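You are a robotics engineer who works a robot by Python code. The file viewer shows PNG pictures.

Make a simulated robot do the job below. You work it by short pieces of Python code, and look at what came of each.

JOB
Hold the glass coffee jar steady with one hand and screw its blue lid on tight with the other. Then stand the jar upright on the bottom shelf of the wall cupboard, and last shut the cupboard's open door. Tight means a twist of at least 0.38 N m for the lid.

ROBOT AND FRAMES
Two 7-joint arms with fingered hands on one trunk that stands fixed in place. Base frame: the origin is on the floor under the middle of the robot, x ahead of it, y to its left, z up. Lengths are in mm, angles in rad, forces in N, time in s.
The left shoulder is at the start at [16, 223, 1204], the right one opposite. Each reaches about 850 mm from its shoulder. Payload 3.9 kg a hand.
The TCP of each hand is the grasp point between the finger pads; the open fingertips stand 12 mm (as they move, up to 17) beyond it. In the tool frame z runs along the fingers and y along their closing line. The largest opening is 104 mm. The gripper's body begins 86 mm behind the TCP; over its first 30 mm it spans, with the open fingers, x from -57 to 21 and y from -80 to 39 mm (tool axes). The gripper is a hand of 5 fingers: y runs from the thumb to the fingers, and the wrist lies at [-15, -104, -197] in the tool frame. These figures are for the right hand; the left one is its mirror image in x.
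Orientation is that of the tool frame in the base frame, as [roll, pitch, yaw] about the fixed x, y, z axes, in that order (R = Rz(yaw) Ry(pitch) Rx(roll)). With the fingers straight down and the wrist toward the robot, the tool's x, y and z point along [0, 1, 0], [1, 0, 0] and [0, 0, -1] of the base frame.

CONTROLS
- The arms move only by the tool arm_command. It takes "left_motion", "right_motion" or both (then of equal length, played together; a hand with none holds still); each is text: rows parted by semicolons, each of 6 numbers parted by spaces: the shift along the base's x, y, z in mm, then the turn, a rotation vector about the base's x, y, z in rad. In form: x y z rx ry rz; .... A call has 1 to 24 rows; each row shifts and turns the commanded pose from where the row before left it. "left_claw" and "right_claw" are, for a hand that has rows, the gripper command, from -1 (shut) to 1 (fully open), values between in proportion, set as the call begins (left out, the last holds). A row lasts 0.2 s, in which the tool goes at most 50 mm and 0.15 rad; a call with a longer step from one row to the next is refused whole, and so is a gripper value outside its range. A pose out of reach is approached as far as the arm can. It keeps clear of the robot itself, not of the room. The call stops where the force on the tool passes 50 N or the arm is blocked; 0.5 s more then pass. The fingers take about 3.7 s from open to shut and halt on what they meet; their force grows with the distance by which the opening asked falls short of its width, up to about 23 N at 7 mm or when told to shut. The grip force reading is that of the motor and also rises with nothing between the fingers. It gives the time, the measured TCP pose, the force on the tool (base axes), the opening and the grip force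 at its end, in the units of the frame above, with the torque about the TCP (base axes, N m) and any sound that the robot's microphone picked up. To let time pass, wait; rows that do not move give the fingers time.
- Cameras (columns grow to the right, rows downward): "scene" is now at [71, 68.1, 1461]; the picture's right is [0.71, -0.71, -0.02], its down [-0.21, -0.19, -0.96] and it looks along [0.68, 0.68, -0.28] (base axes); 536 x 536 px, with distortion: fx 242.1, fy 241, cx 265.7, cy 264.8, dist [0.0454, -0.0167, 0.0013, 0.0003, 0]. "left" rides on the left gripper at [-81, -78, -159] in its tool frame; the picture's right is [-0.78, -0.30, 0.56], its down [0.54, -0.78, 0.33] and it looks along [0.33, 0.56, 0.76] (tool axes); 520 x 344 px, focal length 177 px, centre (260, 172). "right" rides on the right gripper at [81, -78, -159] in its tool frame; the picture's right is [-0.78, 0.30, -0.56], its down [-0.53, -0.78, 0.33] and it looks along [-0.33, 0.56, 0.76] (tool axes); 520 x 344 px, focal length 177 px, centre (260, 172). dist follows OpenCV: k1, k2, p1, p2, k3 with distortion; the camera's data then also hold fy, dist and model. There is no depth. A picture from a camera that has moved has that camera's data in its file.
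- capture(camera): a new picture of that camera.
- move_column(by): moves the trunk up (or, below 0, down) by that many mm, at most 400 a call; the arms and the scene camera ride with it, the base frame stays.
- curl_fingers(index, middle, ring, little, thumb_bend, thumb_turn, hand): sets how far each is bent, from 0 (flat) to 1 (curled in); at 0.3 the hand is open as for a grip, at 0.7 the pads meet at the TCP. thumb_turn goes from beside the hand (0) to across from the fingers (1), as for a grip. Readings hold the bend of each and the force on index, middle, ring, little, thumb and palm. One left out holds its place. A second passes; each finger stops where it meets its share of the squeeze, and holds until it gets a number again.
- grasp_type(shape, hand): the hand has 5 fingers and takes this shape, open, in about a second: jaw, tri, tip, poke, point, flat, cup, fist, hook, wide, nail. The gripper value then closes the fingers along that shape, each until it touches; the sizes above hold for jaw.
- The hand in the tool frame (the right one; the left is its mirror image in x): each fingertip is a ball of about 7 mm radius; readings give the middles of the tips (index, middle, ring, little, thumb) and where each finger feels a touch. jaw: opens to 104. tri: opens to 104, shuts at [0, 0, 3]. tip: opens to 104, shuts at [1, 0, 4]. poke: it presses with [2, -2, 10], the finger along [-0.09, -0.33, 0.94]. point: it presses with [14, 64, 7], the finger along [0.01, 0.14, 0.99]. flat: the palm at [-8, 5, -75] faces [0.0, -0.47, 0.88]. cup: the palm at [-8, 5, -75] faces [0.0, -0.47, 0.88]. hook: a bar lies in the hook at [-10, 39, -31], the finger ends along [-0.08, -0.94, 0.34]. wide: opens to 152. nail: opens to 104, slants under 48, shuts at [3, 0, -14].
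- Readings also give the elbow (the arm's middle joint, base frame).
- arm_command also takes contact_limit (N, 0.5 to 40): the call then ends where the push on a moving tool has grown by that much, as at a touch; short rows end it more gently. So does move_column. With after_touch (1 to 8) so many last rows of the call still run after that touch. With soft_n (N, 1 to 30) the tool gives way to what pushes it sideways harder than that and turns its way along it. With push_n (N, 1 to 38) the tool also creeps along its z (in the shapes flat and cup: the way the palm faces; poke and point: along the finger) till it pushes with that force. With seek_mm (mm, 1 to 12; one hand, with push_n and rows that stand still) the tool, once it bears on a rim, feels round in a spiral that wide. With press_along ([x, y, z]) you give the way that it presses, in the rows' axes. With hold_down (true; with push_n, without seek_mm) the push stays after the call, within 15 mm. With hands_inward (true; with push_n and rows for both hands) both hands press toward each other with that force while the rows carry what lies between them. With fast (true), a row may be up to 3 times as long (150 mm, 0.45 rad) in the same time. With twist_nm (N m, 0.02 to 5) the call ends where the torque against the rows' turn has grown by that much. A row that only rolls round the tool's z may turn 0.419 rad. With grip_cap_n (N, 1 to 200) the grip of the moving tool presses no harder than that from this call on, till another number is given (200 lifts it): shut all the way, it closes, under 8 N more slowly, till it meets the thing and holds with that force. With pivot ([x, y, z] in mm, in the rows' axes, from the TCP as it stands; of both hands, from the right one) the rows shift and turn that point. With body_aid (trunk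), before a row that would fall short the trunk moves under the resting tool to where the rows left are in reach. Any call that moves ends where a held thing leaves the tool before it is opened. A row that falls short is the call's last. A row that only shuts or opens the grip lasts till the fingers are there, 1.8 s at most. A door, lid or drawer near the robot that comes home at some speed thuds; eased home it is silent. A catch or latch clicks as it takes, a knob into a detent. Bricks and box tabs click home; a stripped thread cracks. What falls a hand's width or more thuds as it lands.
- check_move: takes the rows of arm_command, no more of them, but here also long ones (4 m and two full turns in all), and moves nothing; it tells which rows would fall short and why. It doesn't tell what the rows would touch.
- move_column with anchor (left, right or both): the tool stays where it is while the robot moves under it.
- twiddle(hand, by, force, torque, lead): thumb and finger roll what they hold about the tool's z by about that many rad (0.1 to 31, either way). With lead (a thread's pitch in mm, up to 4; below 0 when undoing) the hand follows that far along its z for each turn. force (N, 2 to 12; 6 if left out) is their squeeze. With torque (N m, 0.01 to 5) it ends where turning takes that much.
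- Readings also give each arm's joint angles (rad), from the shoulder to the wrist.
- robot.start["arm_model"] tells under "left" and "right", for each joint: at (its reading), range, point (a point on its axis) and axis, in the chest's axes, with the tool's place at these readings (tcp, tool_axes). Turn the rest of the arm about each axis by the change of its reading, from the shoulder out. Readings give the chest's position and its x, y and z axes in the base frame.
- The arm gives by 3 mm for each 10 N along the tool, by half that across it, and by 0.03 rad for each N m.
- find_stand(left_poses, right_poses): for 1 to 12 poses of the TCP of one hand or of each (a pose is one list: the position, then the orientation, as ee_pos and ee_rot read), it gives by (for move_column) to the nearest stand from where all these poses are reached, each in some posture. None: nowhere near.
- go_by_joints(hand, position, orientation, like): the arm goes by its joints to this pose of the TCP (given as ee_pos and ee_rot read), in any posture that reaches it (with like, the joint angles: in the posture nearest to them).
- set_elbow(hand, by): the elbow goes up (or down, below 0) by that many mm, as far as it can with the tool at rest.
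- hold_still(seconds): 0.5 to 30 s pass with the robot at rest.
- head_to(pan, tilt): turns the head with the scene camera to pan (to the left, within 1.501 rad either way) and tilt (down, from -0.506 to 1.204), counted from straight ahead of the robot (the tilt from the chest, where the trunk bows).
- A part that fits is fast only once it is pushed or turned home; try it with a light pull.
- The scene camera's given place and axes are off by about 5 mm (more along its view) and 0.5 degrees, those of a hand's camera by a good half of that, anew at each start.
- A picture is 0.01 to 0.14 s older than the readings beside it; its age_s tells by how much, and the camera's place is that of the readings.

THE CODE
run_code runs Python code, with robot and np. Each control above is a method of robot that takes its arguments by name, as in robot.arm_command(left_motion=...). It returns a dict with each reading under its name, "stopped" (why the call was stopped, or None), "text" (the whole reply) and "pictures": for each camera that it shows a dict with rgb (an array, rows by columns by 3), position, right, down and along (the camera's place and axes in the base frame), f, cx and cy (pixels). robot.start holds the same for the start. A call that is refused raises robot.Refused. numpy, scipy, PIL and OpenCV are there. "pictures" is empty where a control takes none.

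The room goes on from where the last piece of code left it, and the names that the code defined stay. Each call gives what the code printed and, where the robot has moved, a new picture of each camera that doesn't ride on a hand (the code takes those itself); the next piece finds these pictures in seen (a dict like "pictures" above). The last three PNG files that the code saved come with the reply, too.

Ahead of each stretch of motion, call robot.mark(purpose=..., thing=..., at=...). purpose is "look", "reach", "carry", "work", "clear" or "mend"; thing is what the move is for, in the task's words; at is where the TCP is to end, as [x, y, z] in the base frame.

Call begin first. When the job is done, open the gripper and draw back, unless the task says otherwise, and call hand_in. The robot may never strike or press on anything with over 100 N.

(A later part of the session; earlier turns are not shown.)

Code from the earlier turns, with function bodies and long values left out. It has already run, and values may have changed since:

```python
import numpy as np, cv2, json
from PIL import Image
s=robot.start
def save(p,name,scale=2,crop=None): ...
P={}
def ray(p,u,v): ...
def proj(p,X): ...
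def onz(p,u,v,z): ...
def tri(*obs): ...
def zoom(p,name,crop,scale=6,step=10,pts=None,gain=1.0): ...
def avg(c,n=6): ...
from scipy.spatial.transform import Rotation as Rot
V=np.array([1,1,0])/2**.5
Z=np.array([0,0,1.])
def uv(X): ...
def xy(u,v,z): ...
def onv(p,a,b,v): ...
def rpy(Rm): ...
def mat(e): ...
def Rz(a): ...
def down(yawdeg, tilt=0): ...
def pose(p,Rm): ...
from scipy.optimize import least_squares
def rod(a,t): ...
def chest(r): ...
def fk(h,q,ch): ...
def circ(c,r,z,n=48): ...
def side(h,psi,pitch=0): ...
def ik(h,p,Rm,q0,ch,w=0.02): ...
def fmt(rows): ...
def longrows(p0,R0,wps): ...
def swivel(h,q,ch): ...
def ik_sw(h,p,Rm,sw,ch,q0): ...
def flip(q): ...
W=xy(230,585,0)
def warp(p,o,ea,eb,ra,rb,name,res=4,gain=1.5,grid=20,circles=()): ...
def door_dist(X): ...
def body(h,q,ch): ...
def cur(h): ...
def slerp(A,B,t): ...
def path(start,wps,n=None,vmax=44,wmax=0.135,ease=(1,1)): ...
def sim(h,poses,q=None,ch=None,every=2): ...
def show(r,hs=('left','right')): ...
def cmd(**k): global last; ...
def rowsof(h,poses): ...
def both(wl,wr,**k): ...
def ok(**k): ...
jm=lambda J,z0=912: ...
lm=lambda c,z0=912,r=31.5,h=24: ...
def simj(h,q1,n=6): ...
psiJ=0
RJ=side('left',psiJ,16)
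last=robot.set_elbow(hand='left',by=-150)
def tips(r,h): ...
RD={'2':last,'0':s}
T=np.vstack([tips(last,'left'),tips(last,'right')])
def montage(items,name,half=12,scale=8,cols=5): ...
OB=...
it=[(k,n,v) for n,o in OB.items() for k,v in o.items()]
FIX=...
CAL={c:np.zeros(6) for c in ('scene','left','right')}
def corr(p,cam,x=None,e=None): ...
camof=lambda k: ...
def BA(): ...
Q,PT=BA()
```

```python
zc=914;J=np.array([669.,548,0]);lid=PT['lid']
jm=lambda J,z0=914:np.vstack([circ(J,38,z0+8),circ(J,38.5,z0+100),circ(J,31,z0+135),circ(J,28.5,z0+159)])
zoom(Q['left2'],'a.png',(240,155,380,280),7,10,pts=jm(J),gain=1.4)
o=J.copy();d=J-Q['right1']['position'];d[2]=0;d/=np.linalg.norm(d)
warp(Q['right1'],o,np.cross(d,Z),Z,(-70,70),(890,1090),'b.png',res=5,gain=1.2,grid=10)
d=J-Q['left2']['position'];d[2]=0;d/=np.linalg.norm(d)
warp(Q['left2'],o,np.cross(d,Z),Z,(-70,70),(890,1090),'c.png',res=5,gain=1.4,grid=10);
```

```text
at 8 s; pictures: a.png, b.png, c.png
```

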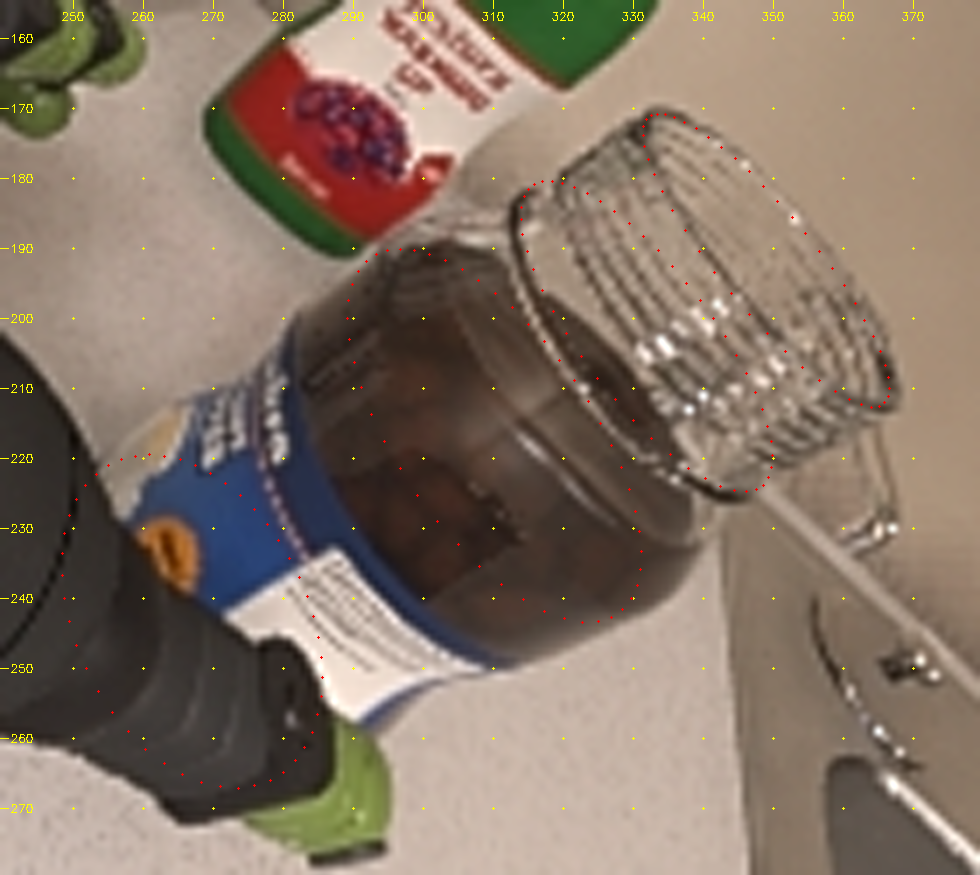

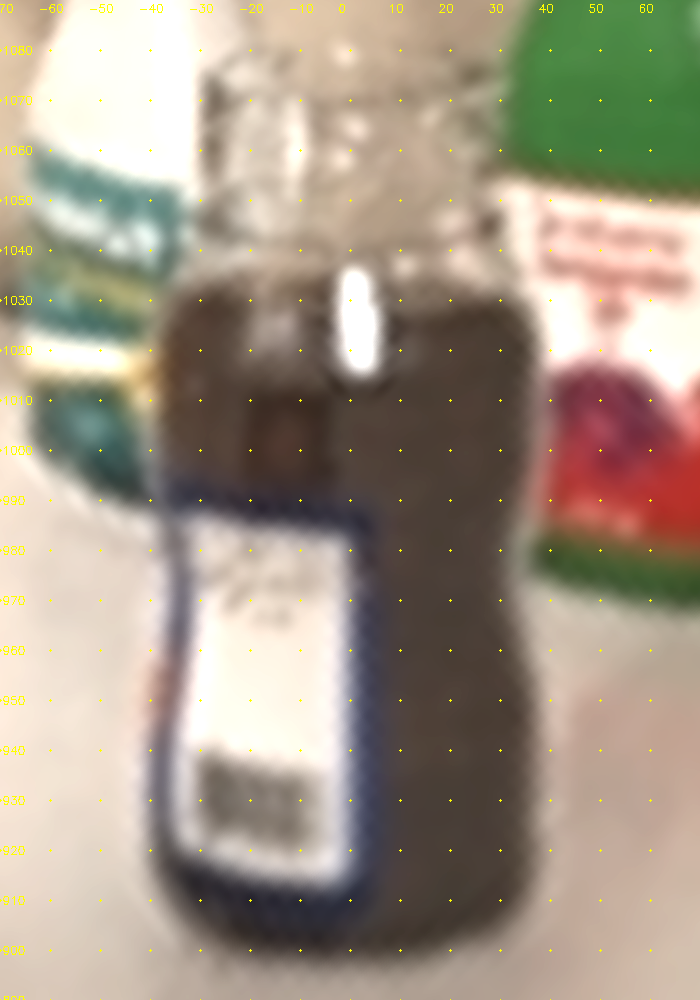

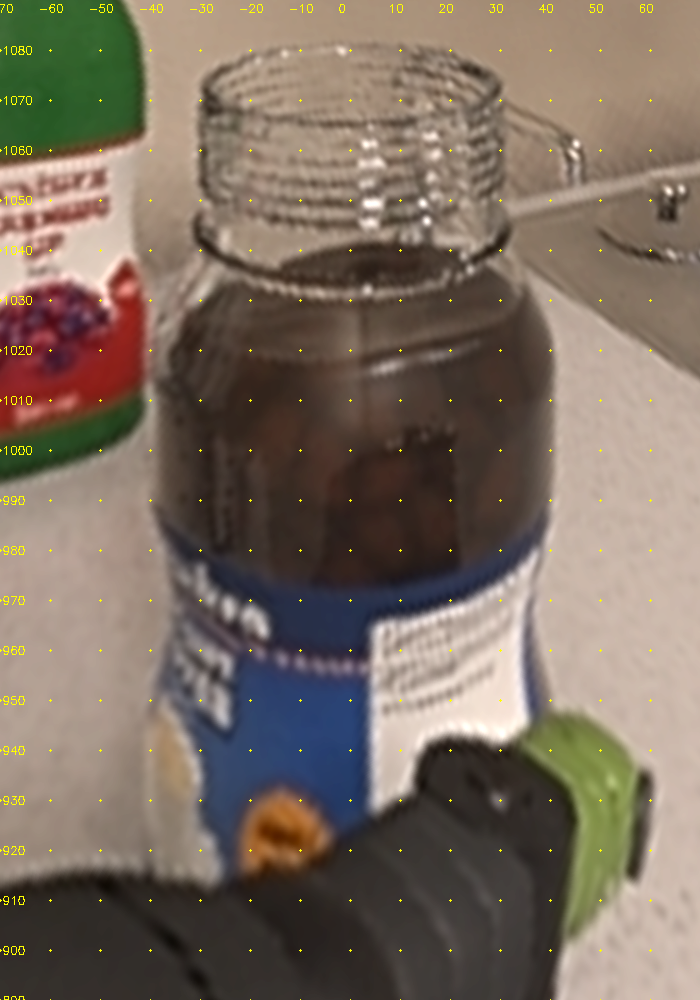

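```python
J=np.array([669.,547.5,0])
gJ=J+[0,0,984]+10*side('left',psiJ)[:,2]
robot.mark(purpose='reach',thing='glass coffee jar',at=[float(x) for x in gJ])
PL=path(cur('left'),[(gJ-72*RJ[:,2],RJ),(gJ,RJ)],vmax=24)
k=dict(left_motion=rowsof('left',PL))
Z6='0 0 0 0 0 0'
def still(n): return '; '.join([Z6]*n)
def grab(tag,cams=('scene','left','right'),n=4):
    for c in cams: P[c+tag]=avg(c,n);Q[c+tag]=corr(P[c+tag],c)
    RD[tag]=last
if ok(**k):
    r=cmd(**k);show(r,['left'])
    if max(r['left_finger forces'])<1.5 and not r['stopped']:
        r=cmd(left_motion=Z6,left_claw=-1);show(r,['left']);print(r['left_fingertips'])
    grab('3')
    zoom(Q['left3'],'a.png',(180,90,440,344),4,10,pts=jm(J),gain=1.5)
    zoom(Q['scene3'],'b.png',(230,270,340,380),8,10,pts=jm(J),gain=1.5)
    zoom(Q['right3'],'c.png',(90,110,230,250),6,10,pts=jm(J))
```

```text
every row is in reach
t 9.6 stopped: None
left pos [678.7, 547.7, 984.8] uv [ 92.6 867.2 984.8] rot [3.131, 1.288, 3.131] F [0.5, -0.2, -0.4] M [-0.03, -0.03, 0.04] w 103.6 g 0.0
   ff [0.1, 0.0, 0.1, 0.0, 0.0, 0.1] q [0.618, 0.618, -0.199, 1.183, -0.368, -0.707, 2.41] el [-157.5  418.9  988.5] sw 38
  * left joints allow a turn about the tool's z of [0.698, -2.269]
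t 12.5 stopped: None
left pos [678.5, 547.8, 984.8] uv [ 92.4 867.1 984.8] rot [3.129, 1.288, 3.124] F [0.9, -0.4, 0.1] M [0.09, -0.02, -0.03] w 60.3 g 23.5
   ff [12.4, 6.8, 3.2, 2.6, 24.4, 0.0] q [0.616, 0.62, -0.199, 1.187, -0.368, -0.709, 2.409] el [-159.8  418.6  989.4] sw 38
  * left_mean force [0.54, 0.22, 0.01]
  * left_touch [[-6.6, 38.7, -6.9], [12.2, 32.6, 2.6], [27.9, 37.9, 1.4], [43.0, 38.1, -13.3], [-1.5, -35.2, -0.8]]
  * right_mean force [-0.01, -0.02, 0.12]
  * left joints allow a turn about the tool's z of [0.698, -2.269]
[[-5.5, 39.1, 3.4], [11.1, 37.7, 2.5], [28.6, 41.6, 0.0], [43.1, 41.8, -12.3], [-0.5, -38.7, 3.6]]
at 13 s; pictures: scene, a.png, b.png, c.png
```

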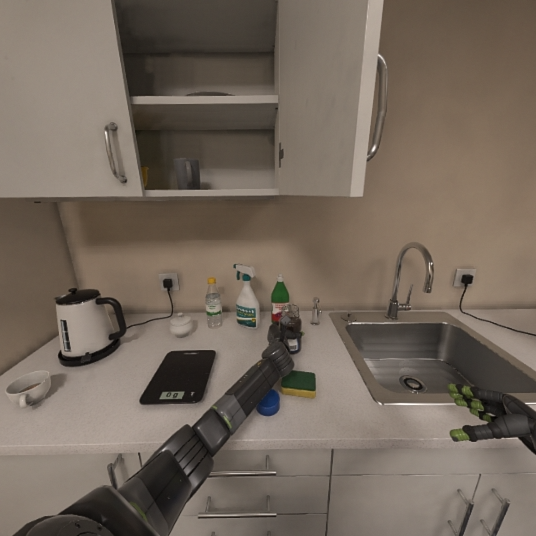

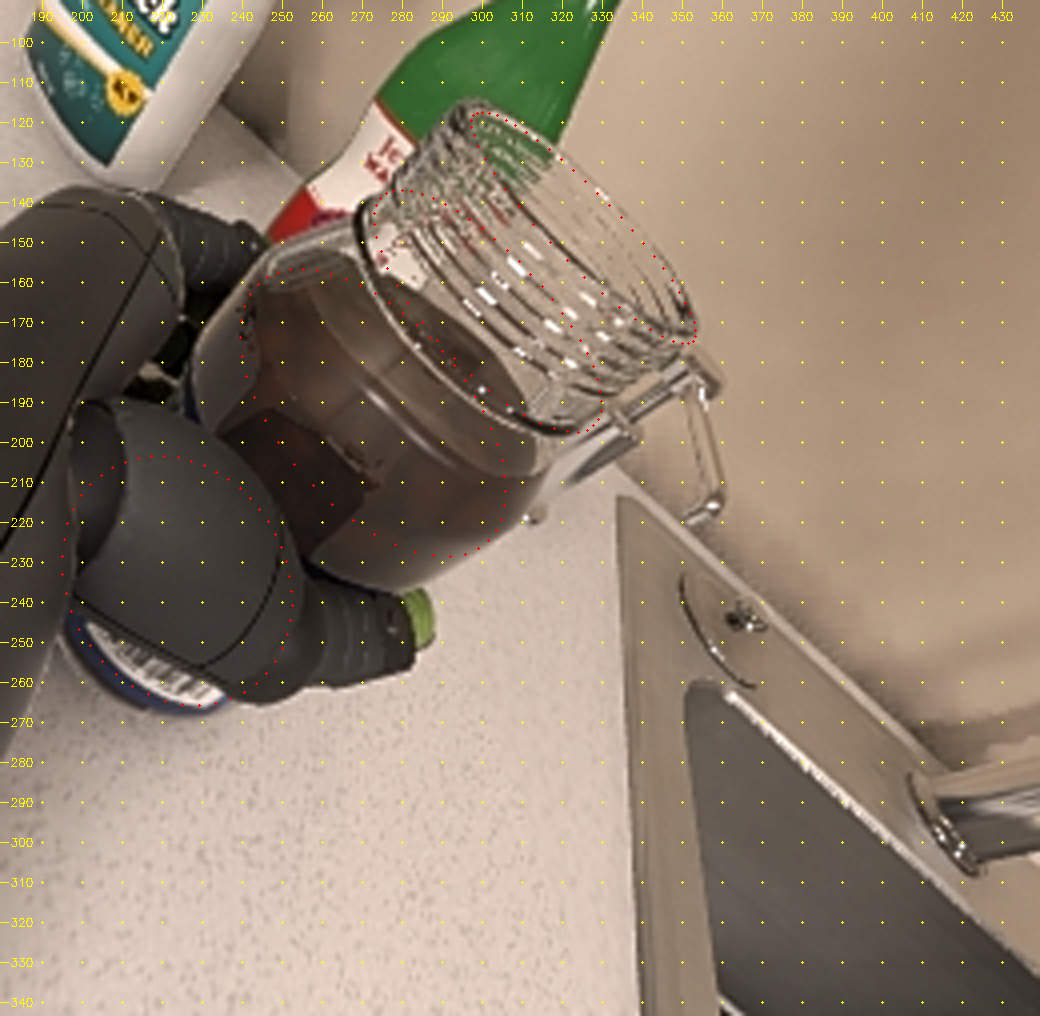

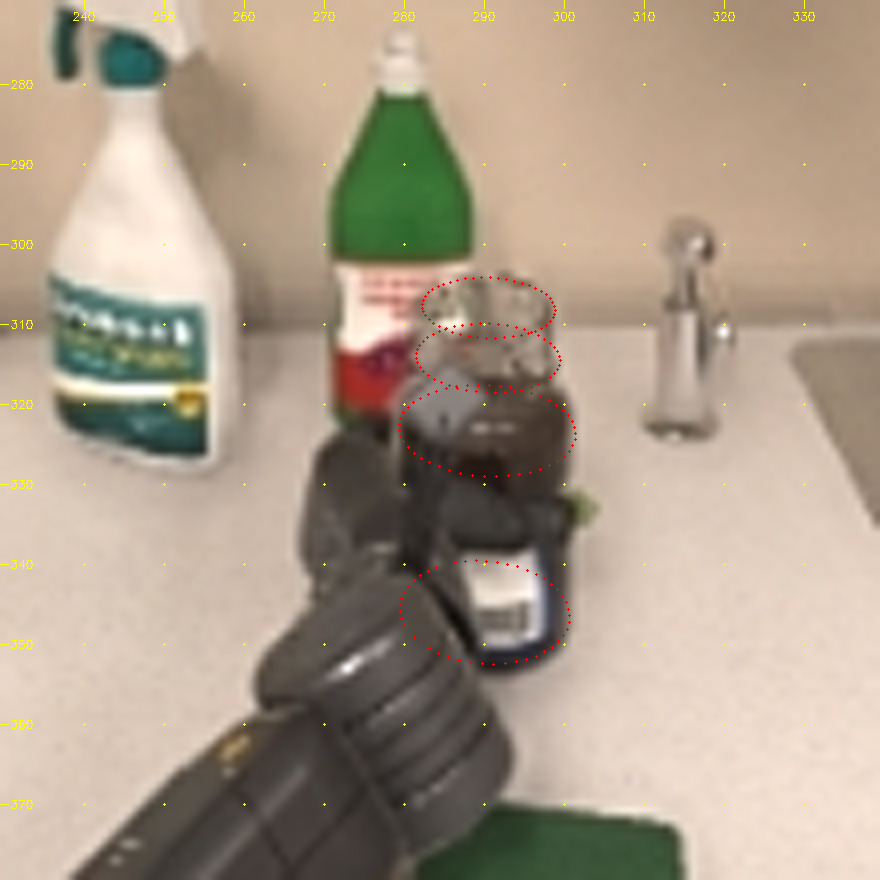

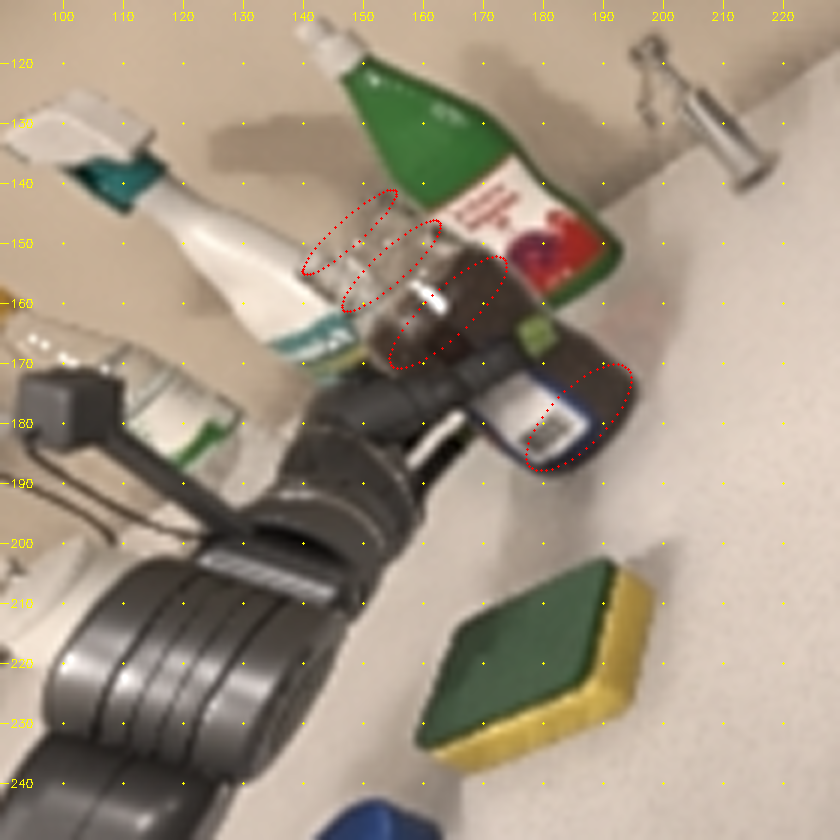

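```python
pg,Rg=cur('left');JT=Rg.T@(J+[0,0,zc]-pg);zg=pg[2]
RW=Rz(np.radians(-35))@Rg;gW=W+[0,0,zc]-RW@JT
robot.mark(purpose='carry',thing='glass coffee jar',at=[float(x) for x in gW])
PL=path(cur('left'),[(pg+[0,0,30]-4*V,Rg),(xy(135,810,1040),Rz(np.radians(-8))@Rg),(xy(215,680,1040),Rz(np.radians(-24))@Rg),(gW+[0,0,30]+8*V,RW),(gW+[0,0,10],RW)],vmax=32)
sim('left',PL,every=4)
k=dict(left_motion=rowsof('left',PL))
if ok(**k):
    r=cmd(**k);show(r,['left']);print(r['left_fingertips'])
    grab('4');p,Rm=cur('left');Jn=p+Rm@JT;print(Jn)
    zoom(Q['left4'],'a.png',(180,90,440,344),4,10,pts=jm(Jn,Jn[2]),gain=1.5)
    zoom(Q['scene4'],'b.png',(300,330,420,450),8,10,pts=jm(Jn,Jn[2]),gain=1.5)
    zoom(Q['right4'],'c.png',(90,110,290,290),5,10,pts=jm(Jn,Jn[2]))
```

```text
0 [ 92. 866. 998.] wr [  28.  656. 1039.] el [-163.  425.  994.] [ 0.62  0.64 -0.2   1.22 -0.33 -0.74  2.38] sw 38 err 0.0 door 306.0 low 939.0
4 [ 149.  790. 1040.] wr [  48.  595. 1080.] el [-184.  421.  991.] [ 0.56  0.68 -0.26  1.54 -0.14 -0.86  2.26] sw 42 err 0.0 door 263.0 low 936.0
8 [ 212.  688. 1040.] wr [  70.  519. 1080.] el [-191.  406.  976.] [ 0.48  0.67 -0.33  1.79 -0.09 -0.91  2.22] sw 44 err 0.0 door 263.0 low 921.0
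12 [ 239.  590. 1005.] wr [  66.  454. 1045.] el [-214.  379.  957.] [ 0.33  0.66 -0.39  1.95 -0.1  -0.83  2.23] sw 46 err 0.0 door 298.0 low 902.0
13 [239. 587. 995.] wr [  66.  451. 1035.] el [-215.  373.  952.] [ 0.31  0.65 -0.39  1.94 -0.13 -0.81  2.24] sw 45 err 0.0 door 308.0 low 897.0
every row is in reach
t 15.9 stopped: None
left pos [584.3, 244.7, 995.1] uv [240.1 586.2 995.1] rot [3.127, 1.293, 2.519] F [0.3, 0.2, -5.0] M [-0.03, -0.06, -0.01] w 58.5 g 22.7
   ff [12.4, 6.5, 2.8, 4.2, 25.7, 0.1] q [0.307, 0.632, -0.386, 1.943, -0.148, -0.812, 2.241] el [-213.3  366.5  949.6] sw 44
  * left_touch [[-6.8, 37.6, -6.7], [12.1, 33.2, 2.3], [28.0, 37.8, 0.8], [43.3, 37.1, -12.3], [0.0, -34.6, 0.0]]
  * left joints allow a turn about the tool's z of [5.585, -2.269]
[[-4.9, 39.9, 3.1], [11.4, 37.8, 3.6], [27.2, 42.1, -0.5], [41.7, 42.6, -11.2], [-0.3, -39.0, 2.9]]
[576.616 249.667 924.253]
at 16 s; pictures: scene, a.png, b.png, c.png
```

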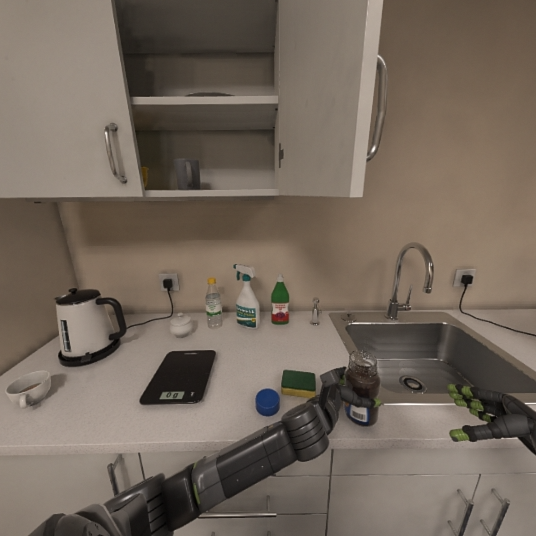

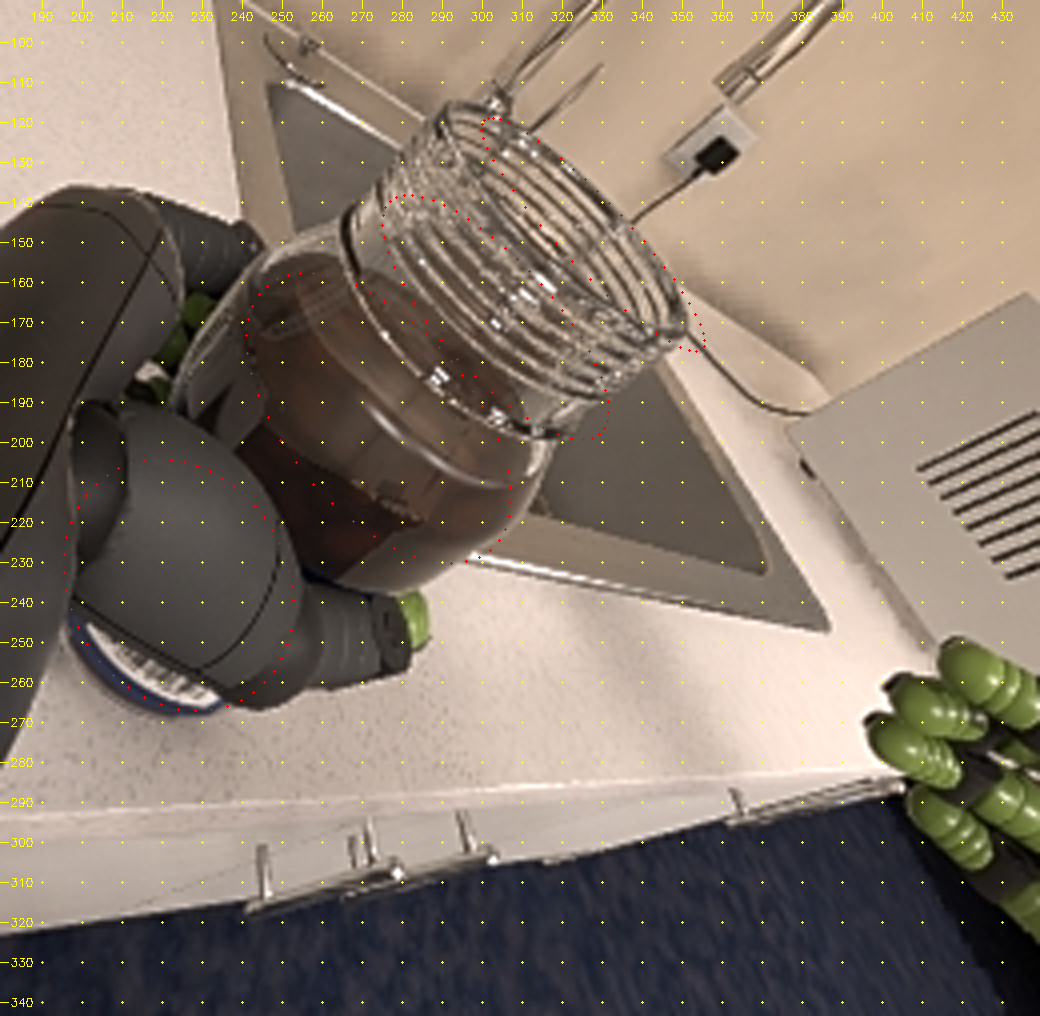

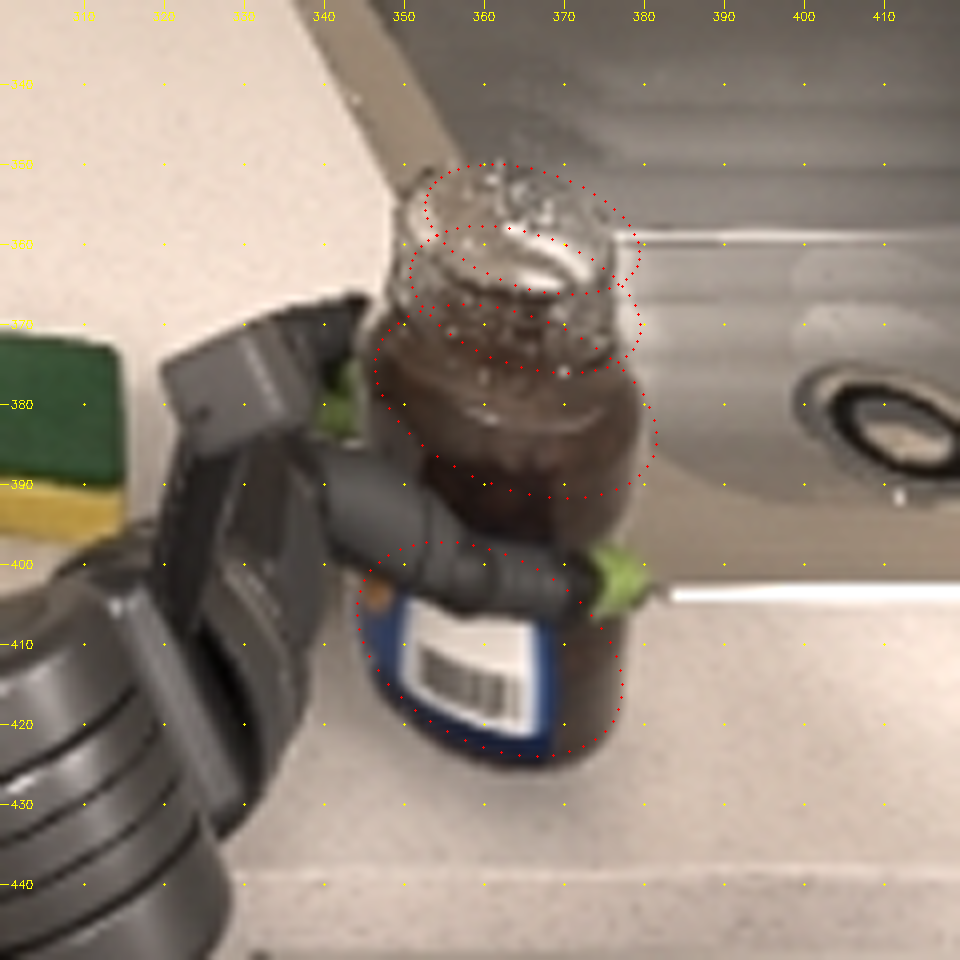

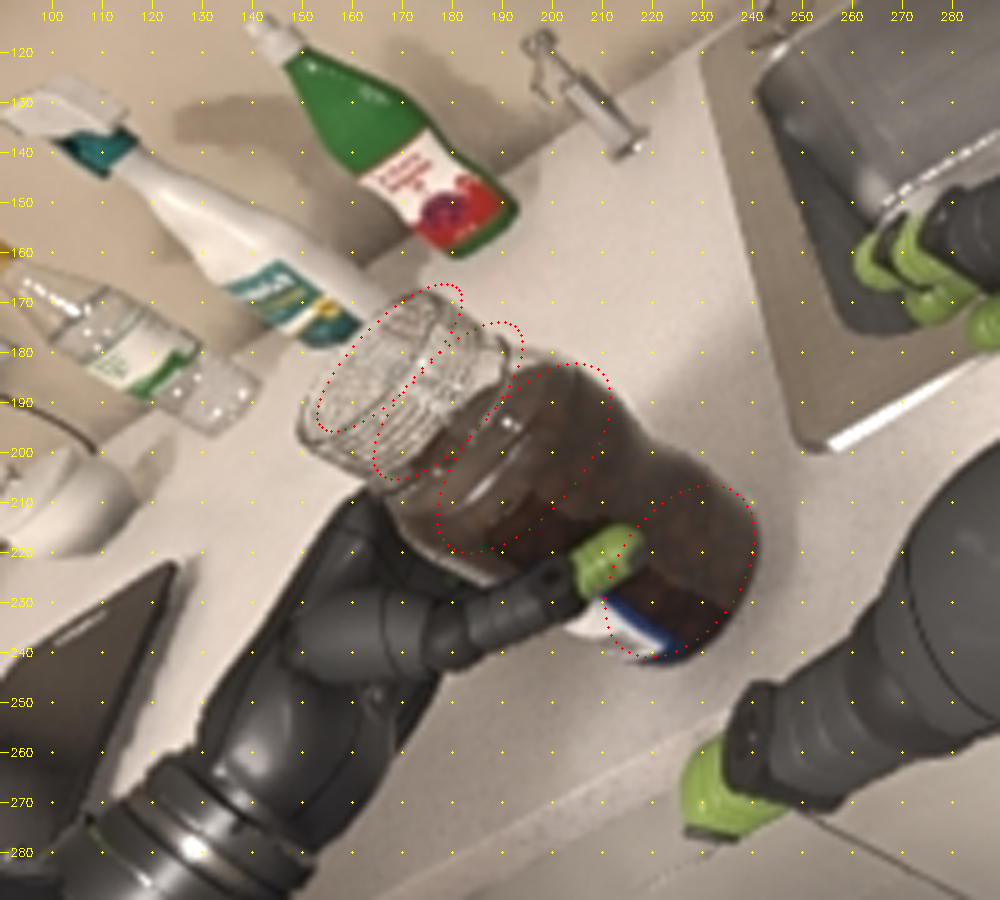

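```python
p,Rm=cur('left');yv=Rm[:,1]
rows=[np.r_[1.2,-1,-3,0.022*yv]]*2+[np.r_[0,0,-2,0,0,0]]*5
r=cmd(left_motion=fmt(rows),contact_limit=4.5);show(r,['left'])
```

```text
t 17.9 stopped: stopped in row 7 (left hand): the force on the tool changed by as much as was asked; the commanded pose now lies on the row's line, as far along as the tool got
left pos [585.7, 244.5, 984.0] uv [241.3 587.  984. ] rot [3.135, 1.246, 2.527] F [-0.9, -0.5, -2.5] M [0.02, -0.04, 0.01] w 58.4 g 23.6
   ff [12.3, 6.6, 2.9, 2.9, 25.1, 0.1] q [0.323, 0.635, -0.407, 1.927, -0.122, -0.841, 2.208] el [-211.1  371.   953.2] sw 45
  * left_touch [[-7.6, 38.0, -7.4], [12.0, 32.5, 1.7], [27.5, 36.5, 1.6], [43.1, 36.8, -12.4], [-0.7, -35.0, 0.0]]
  * left joints allow a turn about the tool's z of [5.76, -2.269]
  * stopped in row 7 (left hand) the force on the tool changed by as much as was asked; the commanded pose now lies on the row's line, as far along as the tool got
at 18 s; pictures: scene
```

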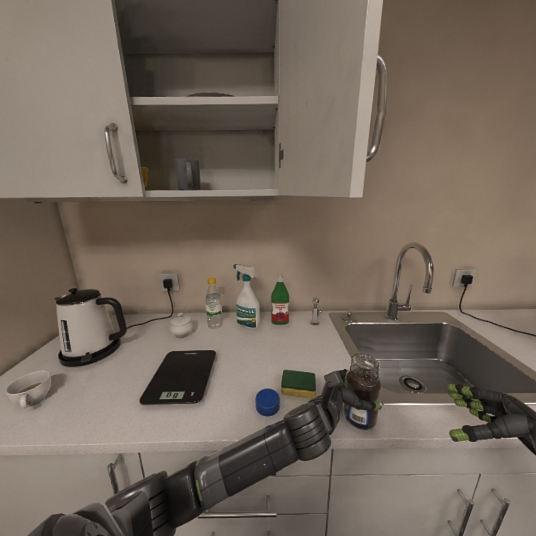

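```python
robot.mark(purpose='clear',thing='glass coffee jar',at=[float(x) for x in cur('left')[0]])
r=cmd(left_motion=Z6,left_claw=1);show(r,['left'])
grab('5');Jn=W.copy()
jm=lambda J,z0=914:np.vstack([circ(J,38.5,z0+10),circ(J,39.5,z0+100),circ(J,31.5,z0+130),circ(J,29.3,z0+159)])
zoom(Q['left5'],'a.png',(180,90,400,300),5,10,pts=jm(Jn),gain=1.3)
zoom(Q['scene5'],'b.png',(320,340,400,440),10,10,pts=jm(Jn),gain=1.4)
zoom(Q['right5'],'c.png',(130,150,260,270),8,10,pts=jm(Jn))
```

```text
t 19.3 stopped: None
left pos [585.5, 244.2, 983.8] uv [241.3 586.7 983.8] rot [3.141, 1.246, 2.532] F [-0.1, -0.6, 0.7] M [0.02, -0.02, 0.02] w 98.9 g 0.1
   ff [0.0, 0.0, 0.0, 0.0, 0.0, 0.0] q [0.323, 0.634, -0.407, 1.927, -0.122, -0.841, 2.208] el [-211.1  371.   953.2] sw 45
  * left_mean force [-0.09, -0.45, -0.97]
  * right_mean force [-0.11, 0.0, 0.19]
  * left joints allow a turn about the tool's z of [5.76, -2.269]
at 19 s; pictures: scene, a.png, b.png, c.png
```

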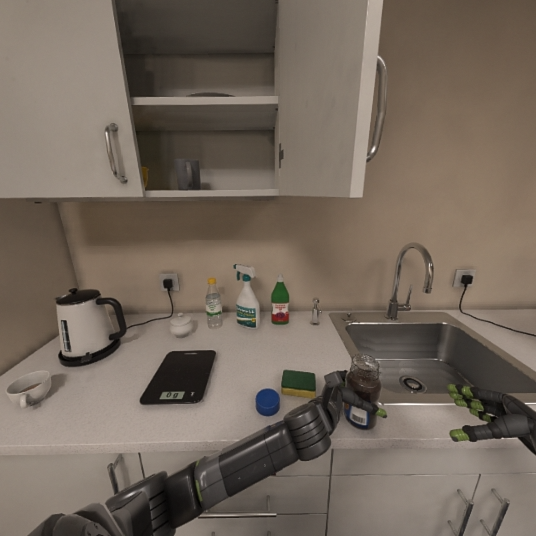

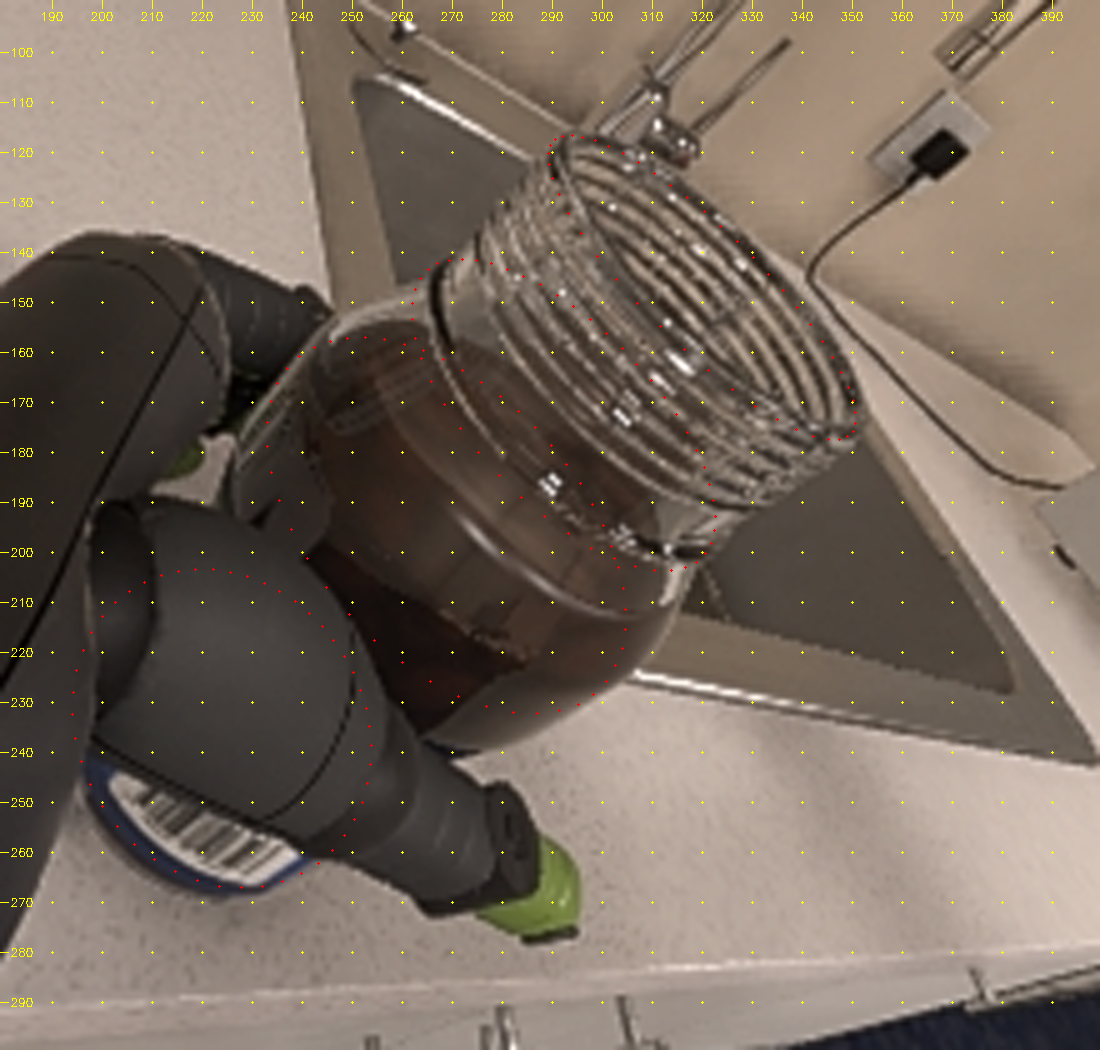

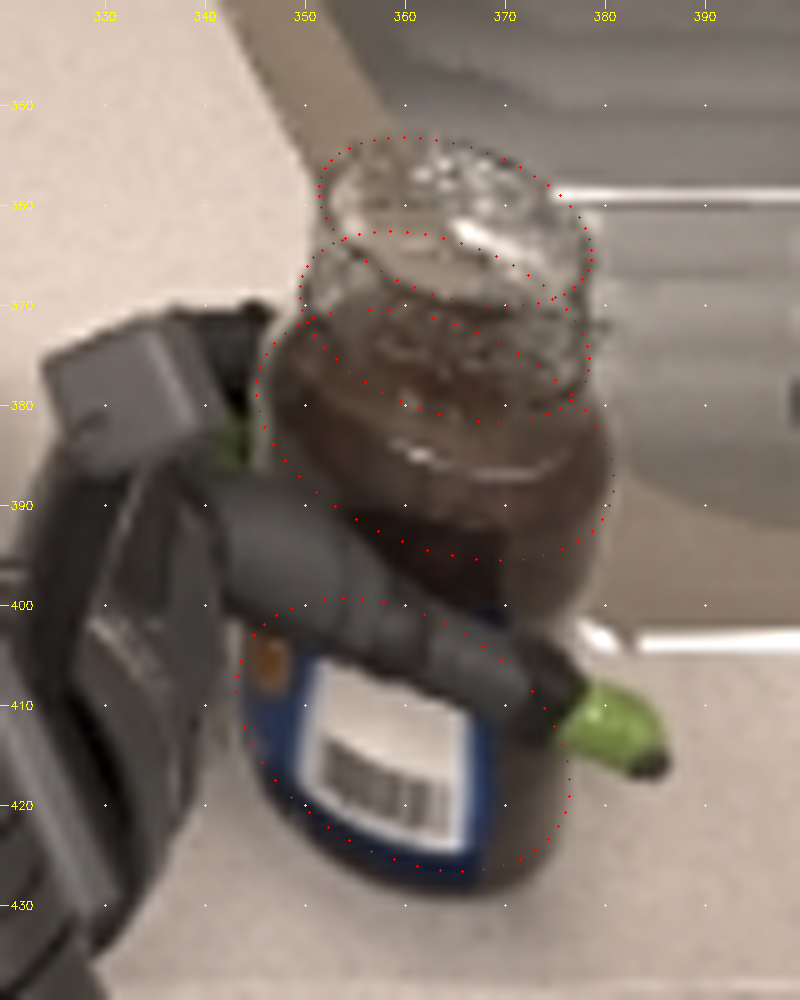

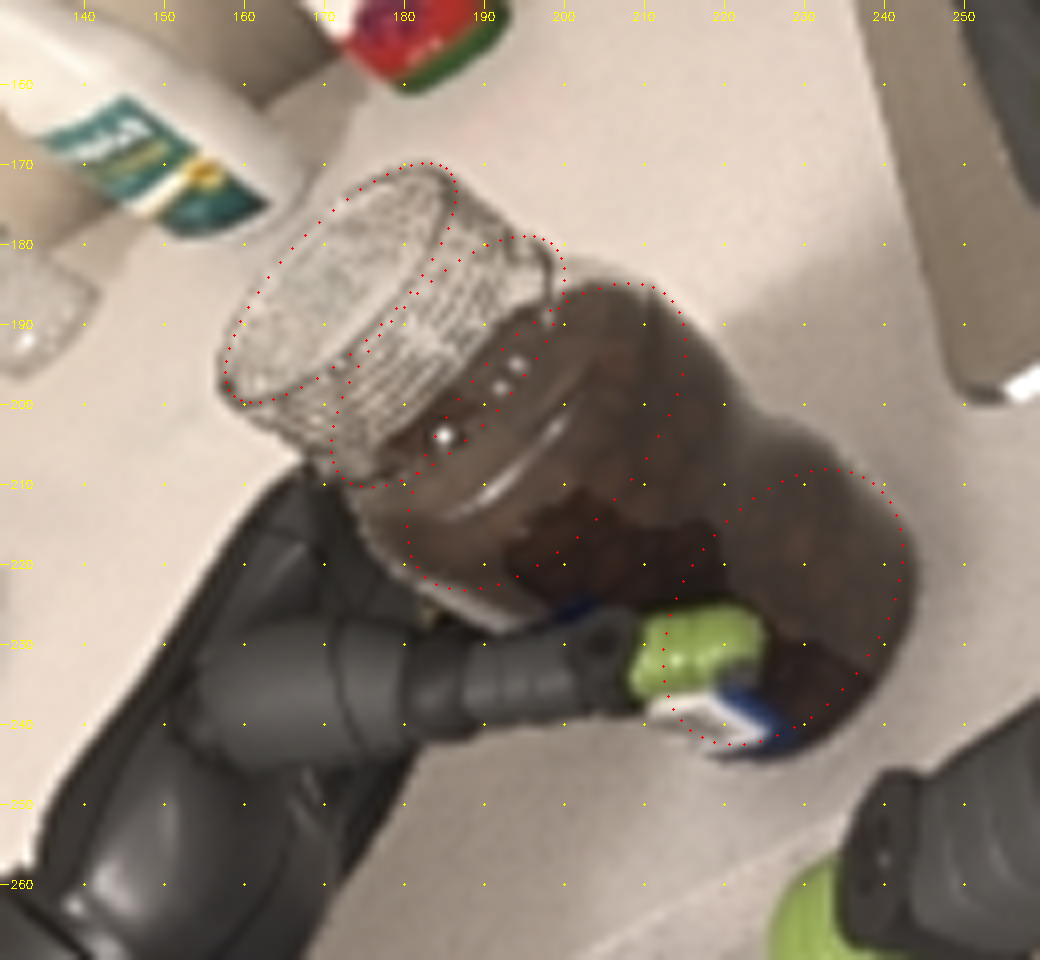

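```python
Jn=W+[-0.3,-0.3,0]
for psi,pt in ((90,18),(97,18),(100,20)):
    RH=side('right',psi,pt);gH=Jn+[0,0,983]+11*side('right',psi)[:,2]
    print(psi,pt);sim('right',path(cur('right'),[(gH-85*RH[:,2],RH),(gH,RH)]))
p,Rm=cur('left');RL=down(70)
PL=path((p,Rm),[(p-75*Rm[:,2],Rm),(xy(70,590,1050),slerp(Rm,RL,.5)),(np.r_[lid[:2],1000],RL)])
sim('left',PL)
```

```text
90 18
0 [ 342.  479. 1048.] wr [ 430.  284. 1113.] el [ 464.  -16. 1136.] [ 1.37  0.43 -1.5   1.39 -1.51  0.27 -2.1 ] sw 84 err 0.0 door 358.0 low 1004.0
2 [ 297.  518. 1019.] wr [ 367.  312. 1071.] el [ 414.   14. 1053.] [ 1.09  0.24 -1.21  1.36 -2.26  0.37 -1.62] sw 63 err 0.0 door 347.0 low 973.0
4 [249. 565. 994.] wr [ 311.  356. 1041.] el [ 354.   56. 1022.] [ 0.98  0.02 -1.11  1.19 -2.52  0.37 -1.55] sw 51 err 0.0 door 340.0 low 947.0
6 [222. 592. 983.] wr [ 284.  383. 1030.] el [ 325.   82. 1025.] [ 0.98 -0.1  -1.12  1.04 -2.55  0.32 -1.55] sw 48 err 0.0 door 338.0 low 936.0
97 18
0 [ 344.  481. 1048.] wr [ 436.  287. 1113.] el [ 461.  -14. 1129.] [ 1.34  0.41 -1.46  1.36 -1.42  0.31 -2.22] sw 81 err 0.0 door 360.0 low 1004.0
2 [ 303.  525. 1019.] wr [ 392.  326. 1071.] el [ 433.   29. 1113.] [ 1.31  0.25 -1.53  1.23 -1.54  0.15 -2.08] sw 83 err 0.0 door 355.0 low 973.0
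4 [252. 569. 994.] wr [ 339.  368. 1041.] el [ 386.   73. 1088.] [ 1.23  0.06 -1.5   1.05 -1.76  0.11 -1.92] sw 77 err 0.0 door 348.0 low 947.0
6 [221. 591. 983.] wr [ 308.  391. 1030.] el [ 356.   96. 1082.] [ 1.21 -0.06 -1.5   0.94 -1.79  0.1  -1.91] sw 75 err 0.0 door 344.0 low 936.0
100 20
0 [ 344.  482. 1049.] wr [ 437.  289. 1115.] el [ 460.  -12. 1128.] [ 1.34  0.41 -1.44  1.34 -1.4   0.33 -2.26] sw 81 err 0.0 door 359.0 low 1005.0
2 [ 304.  528. 1022.] wr [ 400.  334. 1079.] el [ 426.   33. 1103.] [ 1.27  0.23 -1.42  1.18 -1.39  0.27 -2.32] sw 77 err 0.0 door 351.0 low 977.0
4 [253. 571. 996.] wr [ 349.  376. 1049.] el [ 380.   77. 1085.] [ 1.22  0.04 -1.42  1.   -1.4   0.22 -2.37] sw 73 err 0.0 door 344.0 low 950.0
6 [221. 591. 983.] wr [ 317.  396. 1036.] el [ 352.   98. 1080.] [ 1.2  -0.07 -1.43  0.89 -1.4   0.19 -2.39] sw 72 err 0.0 door 341.0 low 937.0
0 [223. 583. 990.] wr [  53.  446. 1038.] el [-229.  371.  957.] [ 0.28  0.68 -0.38  1.99 -0.1  -0.85  2.22] sw 47 err 0.0 door 308.0 low 902.0
2 [ 156.  574. 1014.] wr [  -9.  437. 1077.] el [-296.  380. 1000.] [ 0.13  0.9  -0.24  2.19  0.06 -0.95  2.24] sw 58 err 0.0 door 282.0 low 945.0
4 [ 111.  580. 1037.] wr [ -26.  442. 1148.] el [-315.  414. 1062.] [ 0.25  1.11 -0.22  2.27  0.4  -1.24  2.13] sw 66 err 0.0 door 234.0 low 1000.0
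6 [  75.  589. 1050.] wr [ -23.  456. 1201.] el [-305.  435. 1090.] [ 0.47  1.17 -0.27  2.24  0.64 -1.54  1.96] sw 66 err 0.0 door 203.0 low 1024.0
8 [  42.  598. 1043.] wr [  -9.  475. 1223.] el [-284.  449. 1098.] [ 0.65  1.14 -0.37  2.15  0.71 -1.8   1.8 ] sw 64 err 0.0 door 204.0 low 1029.0
10 [  13.  610. 1020.] wr [  14.  500. 1215.] el [-262.  458. 1097.] [ 0.77  1.09 -0.51  2.03  0.67 -1.98  1.66] sw 64 err 0.0 door 208.0 low 1005.0
12 [  -1.  617. 1000.] wr [  30.  516. 1197.] el [-259.  467. 1120.] [ 0.93  1.13 -0.77  1.95  0.71 -1.99  1.67] sw 71 err 0.0 door 217.0 low 985.0
at 19 s; pictures: none, as the robot has not moved
```

```python
RH=side('right',100,20);gH=Jn+[0,0,984]+11*side('right',100)[:,2]
p,Rm=cur('left');RL=down(70)
gL=np.r_[lid[:2],zc+20]-4*RL[:,0]
PL,PR=both([(p-75*Rm[:,2],Rm),(xy(75,590,1035),slerp(Rm,RL,.5)),(gL+[0,0,52],RL)],[(gH-85*RH[:,2],RH)])
k=dict(left_motion=rowsof('left',PL),right_motion=rowsof('right',PR))
if ok(**k):
    robot.mark(purpose='reach',thing='blue lid',at=[float(x) for x in gL])
    r=cmd(**k);show(r)
    grab('6');lm=lambda c,z0=914,r=31.3,h=24:np.vstack([circ(c,r,z0),circ(c,r,z0+h)])
    zoom(Q['left6'],'a.png',(200,130,400,300),5,10,pts=lm(lid),gain=1.3)
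    zoom(Q['right6'],'b.png',(40,110,300,320),4,10,pts=np.vstack([lm(lid),jm(Jn)]))
```

```text
every row is in reach
t 23.0 stopped: None
left pos [440.4, 435.7, 986.4] uv [  3.3 619.5 986.4] rot [-3.14, 0.004, 2.792] F [-1.3, 0.6, 0.2] M [0.0, 0.02, 0.02] w 98.8 g 0.0
   ff [0.0, 0.0, 0.0, 0.1, 0.0, 0.1] q [0.78, 1.042, -0.599, 1.934, 0.592, -2.016, 1.6] el [-249.4  459.5 1090.2] sw 65
right pos [588.8, 181.4, 1014.1] uv [ 288.1  544.6 1014.1] rot [3.131, -1.222, 1.754] F [-0.2, 0.0, -0.8] M [0.0, -0.02, -0.02] w 103.8 g 0.1
   ff [0.0, 0.1, 0.0, 0.1, 0.1, 0.0] q [1.23, 0.162, -1.396, 1.117, -1.395, 0.253, -2.356] el [ 411.3   46.2 1093.2] sw 74
  * left joints allow a turn about the tool's z of [4.363, -1.396]
  * right joints allow a turn about the tool's z of [0.0, 0.0]
at 23 s; pictures: scene, a.png, b.png
```

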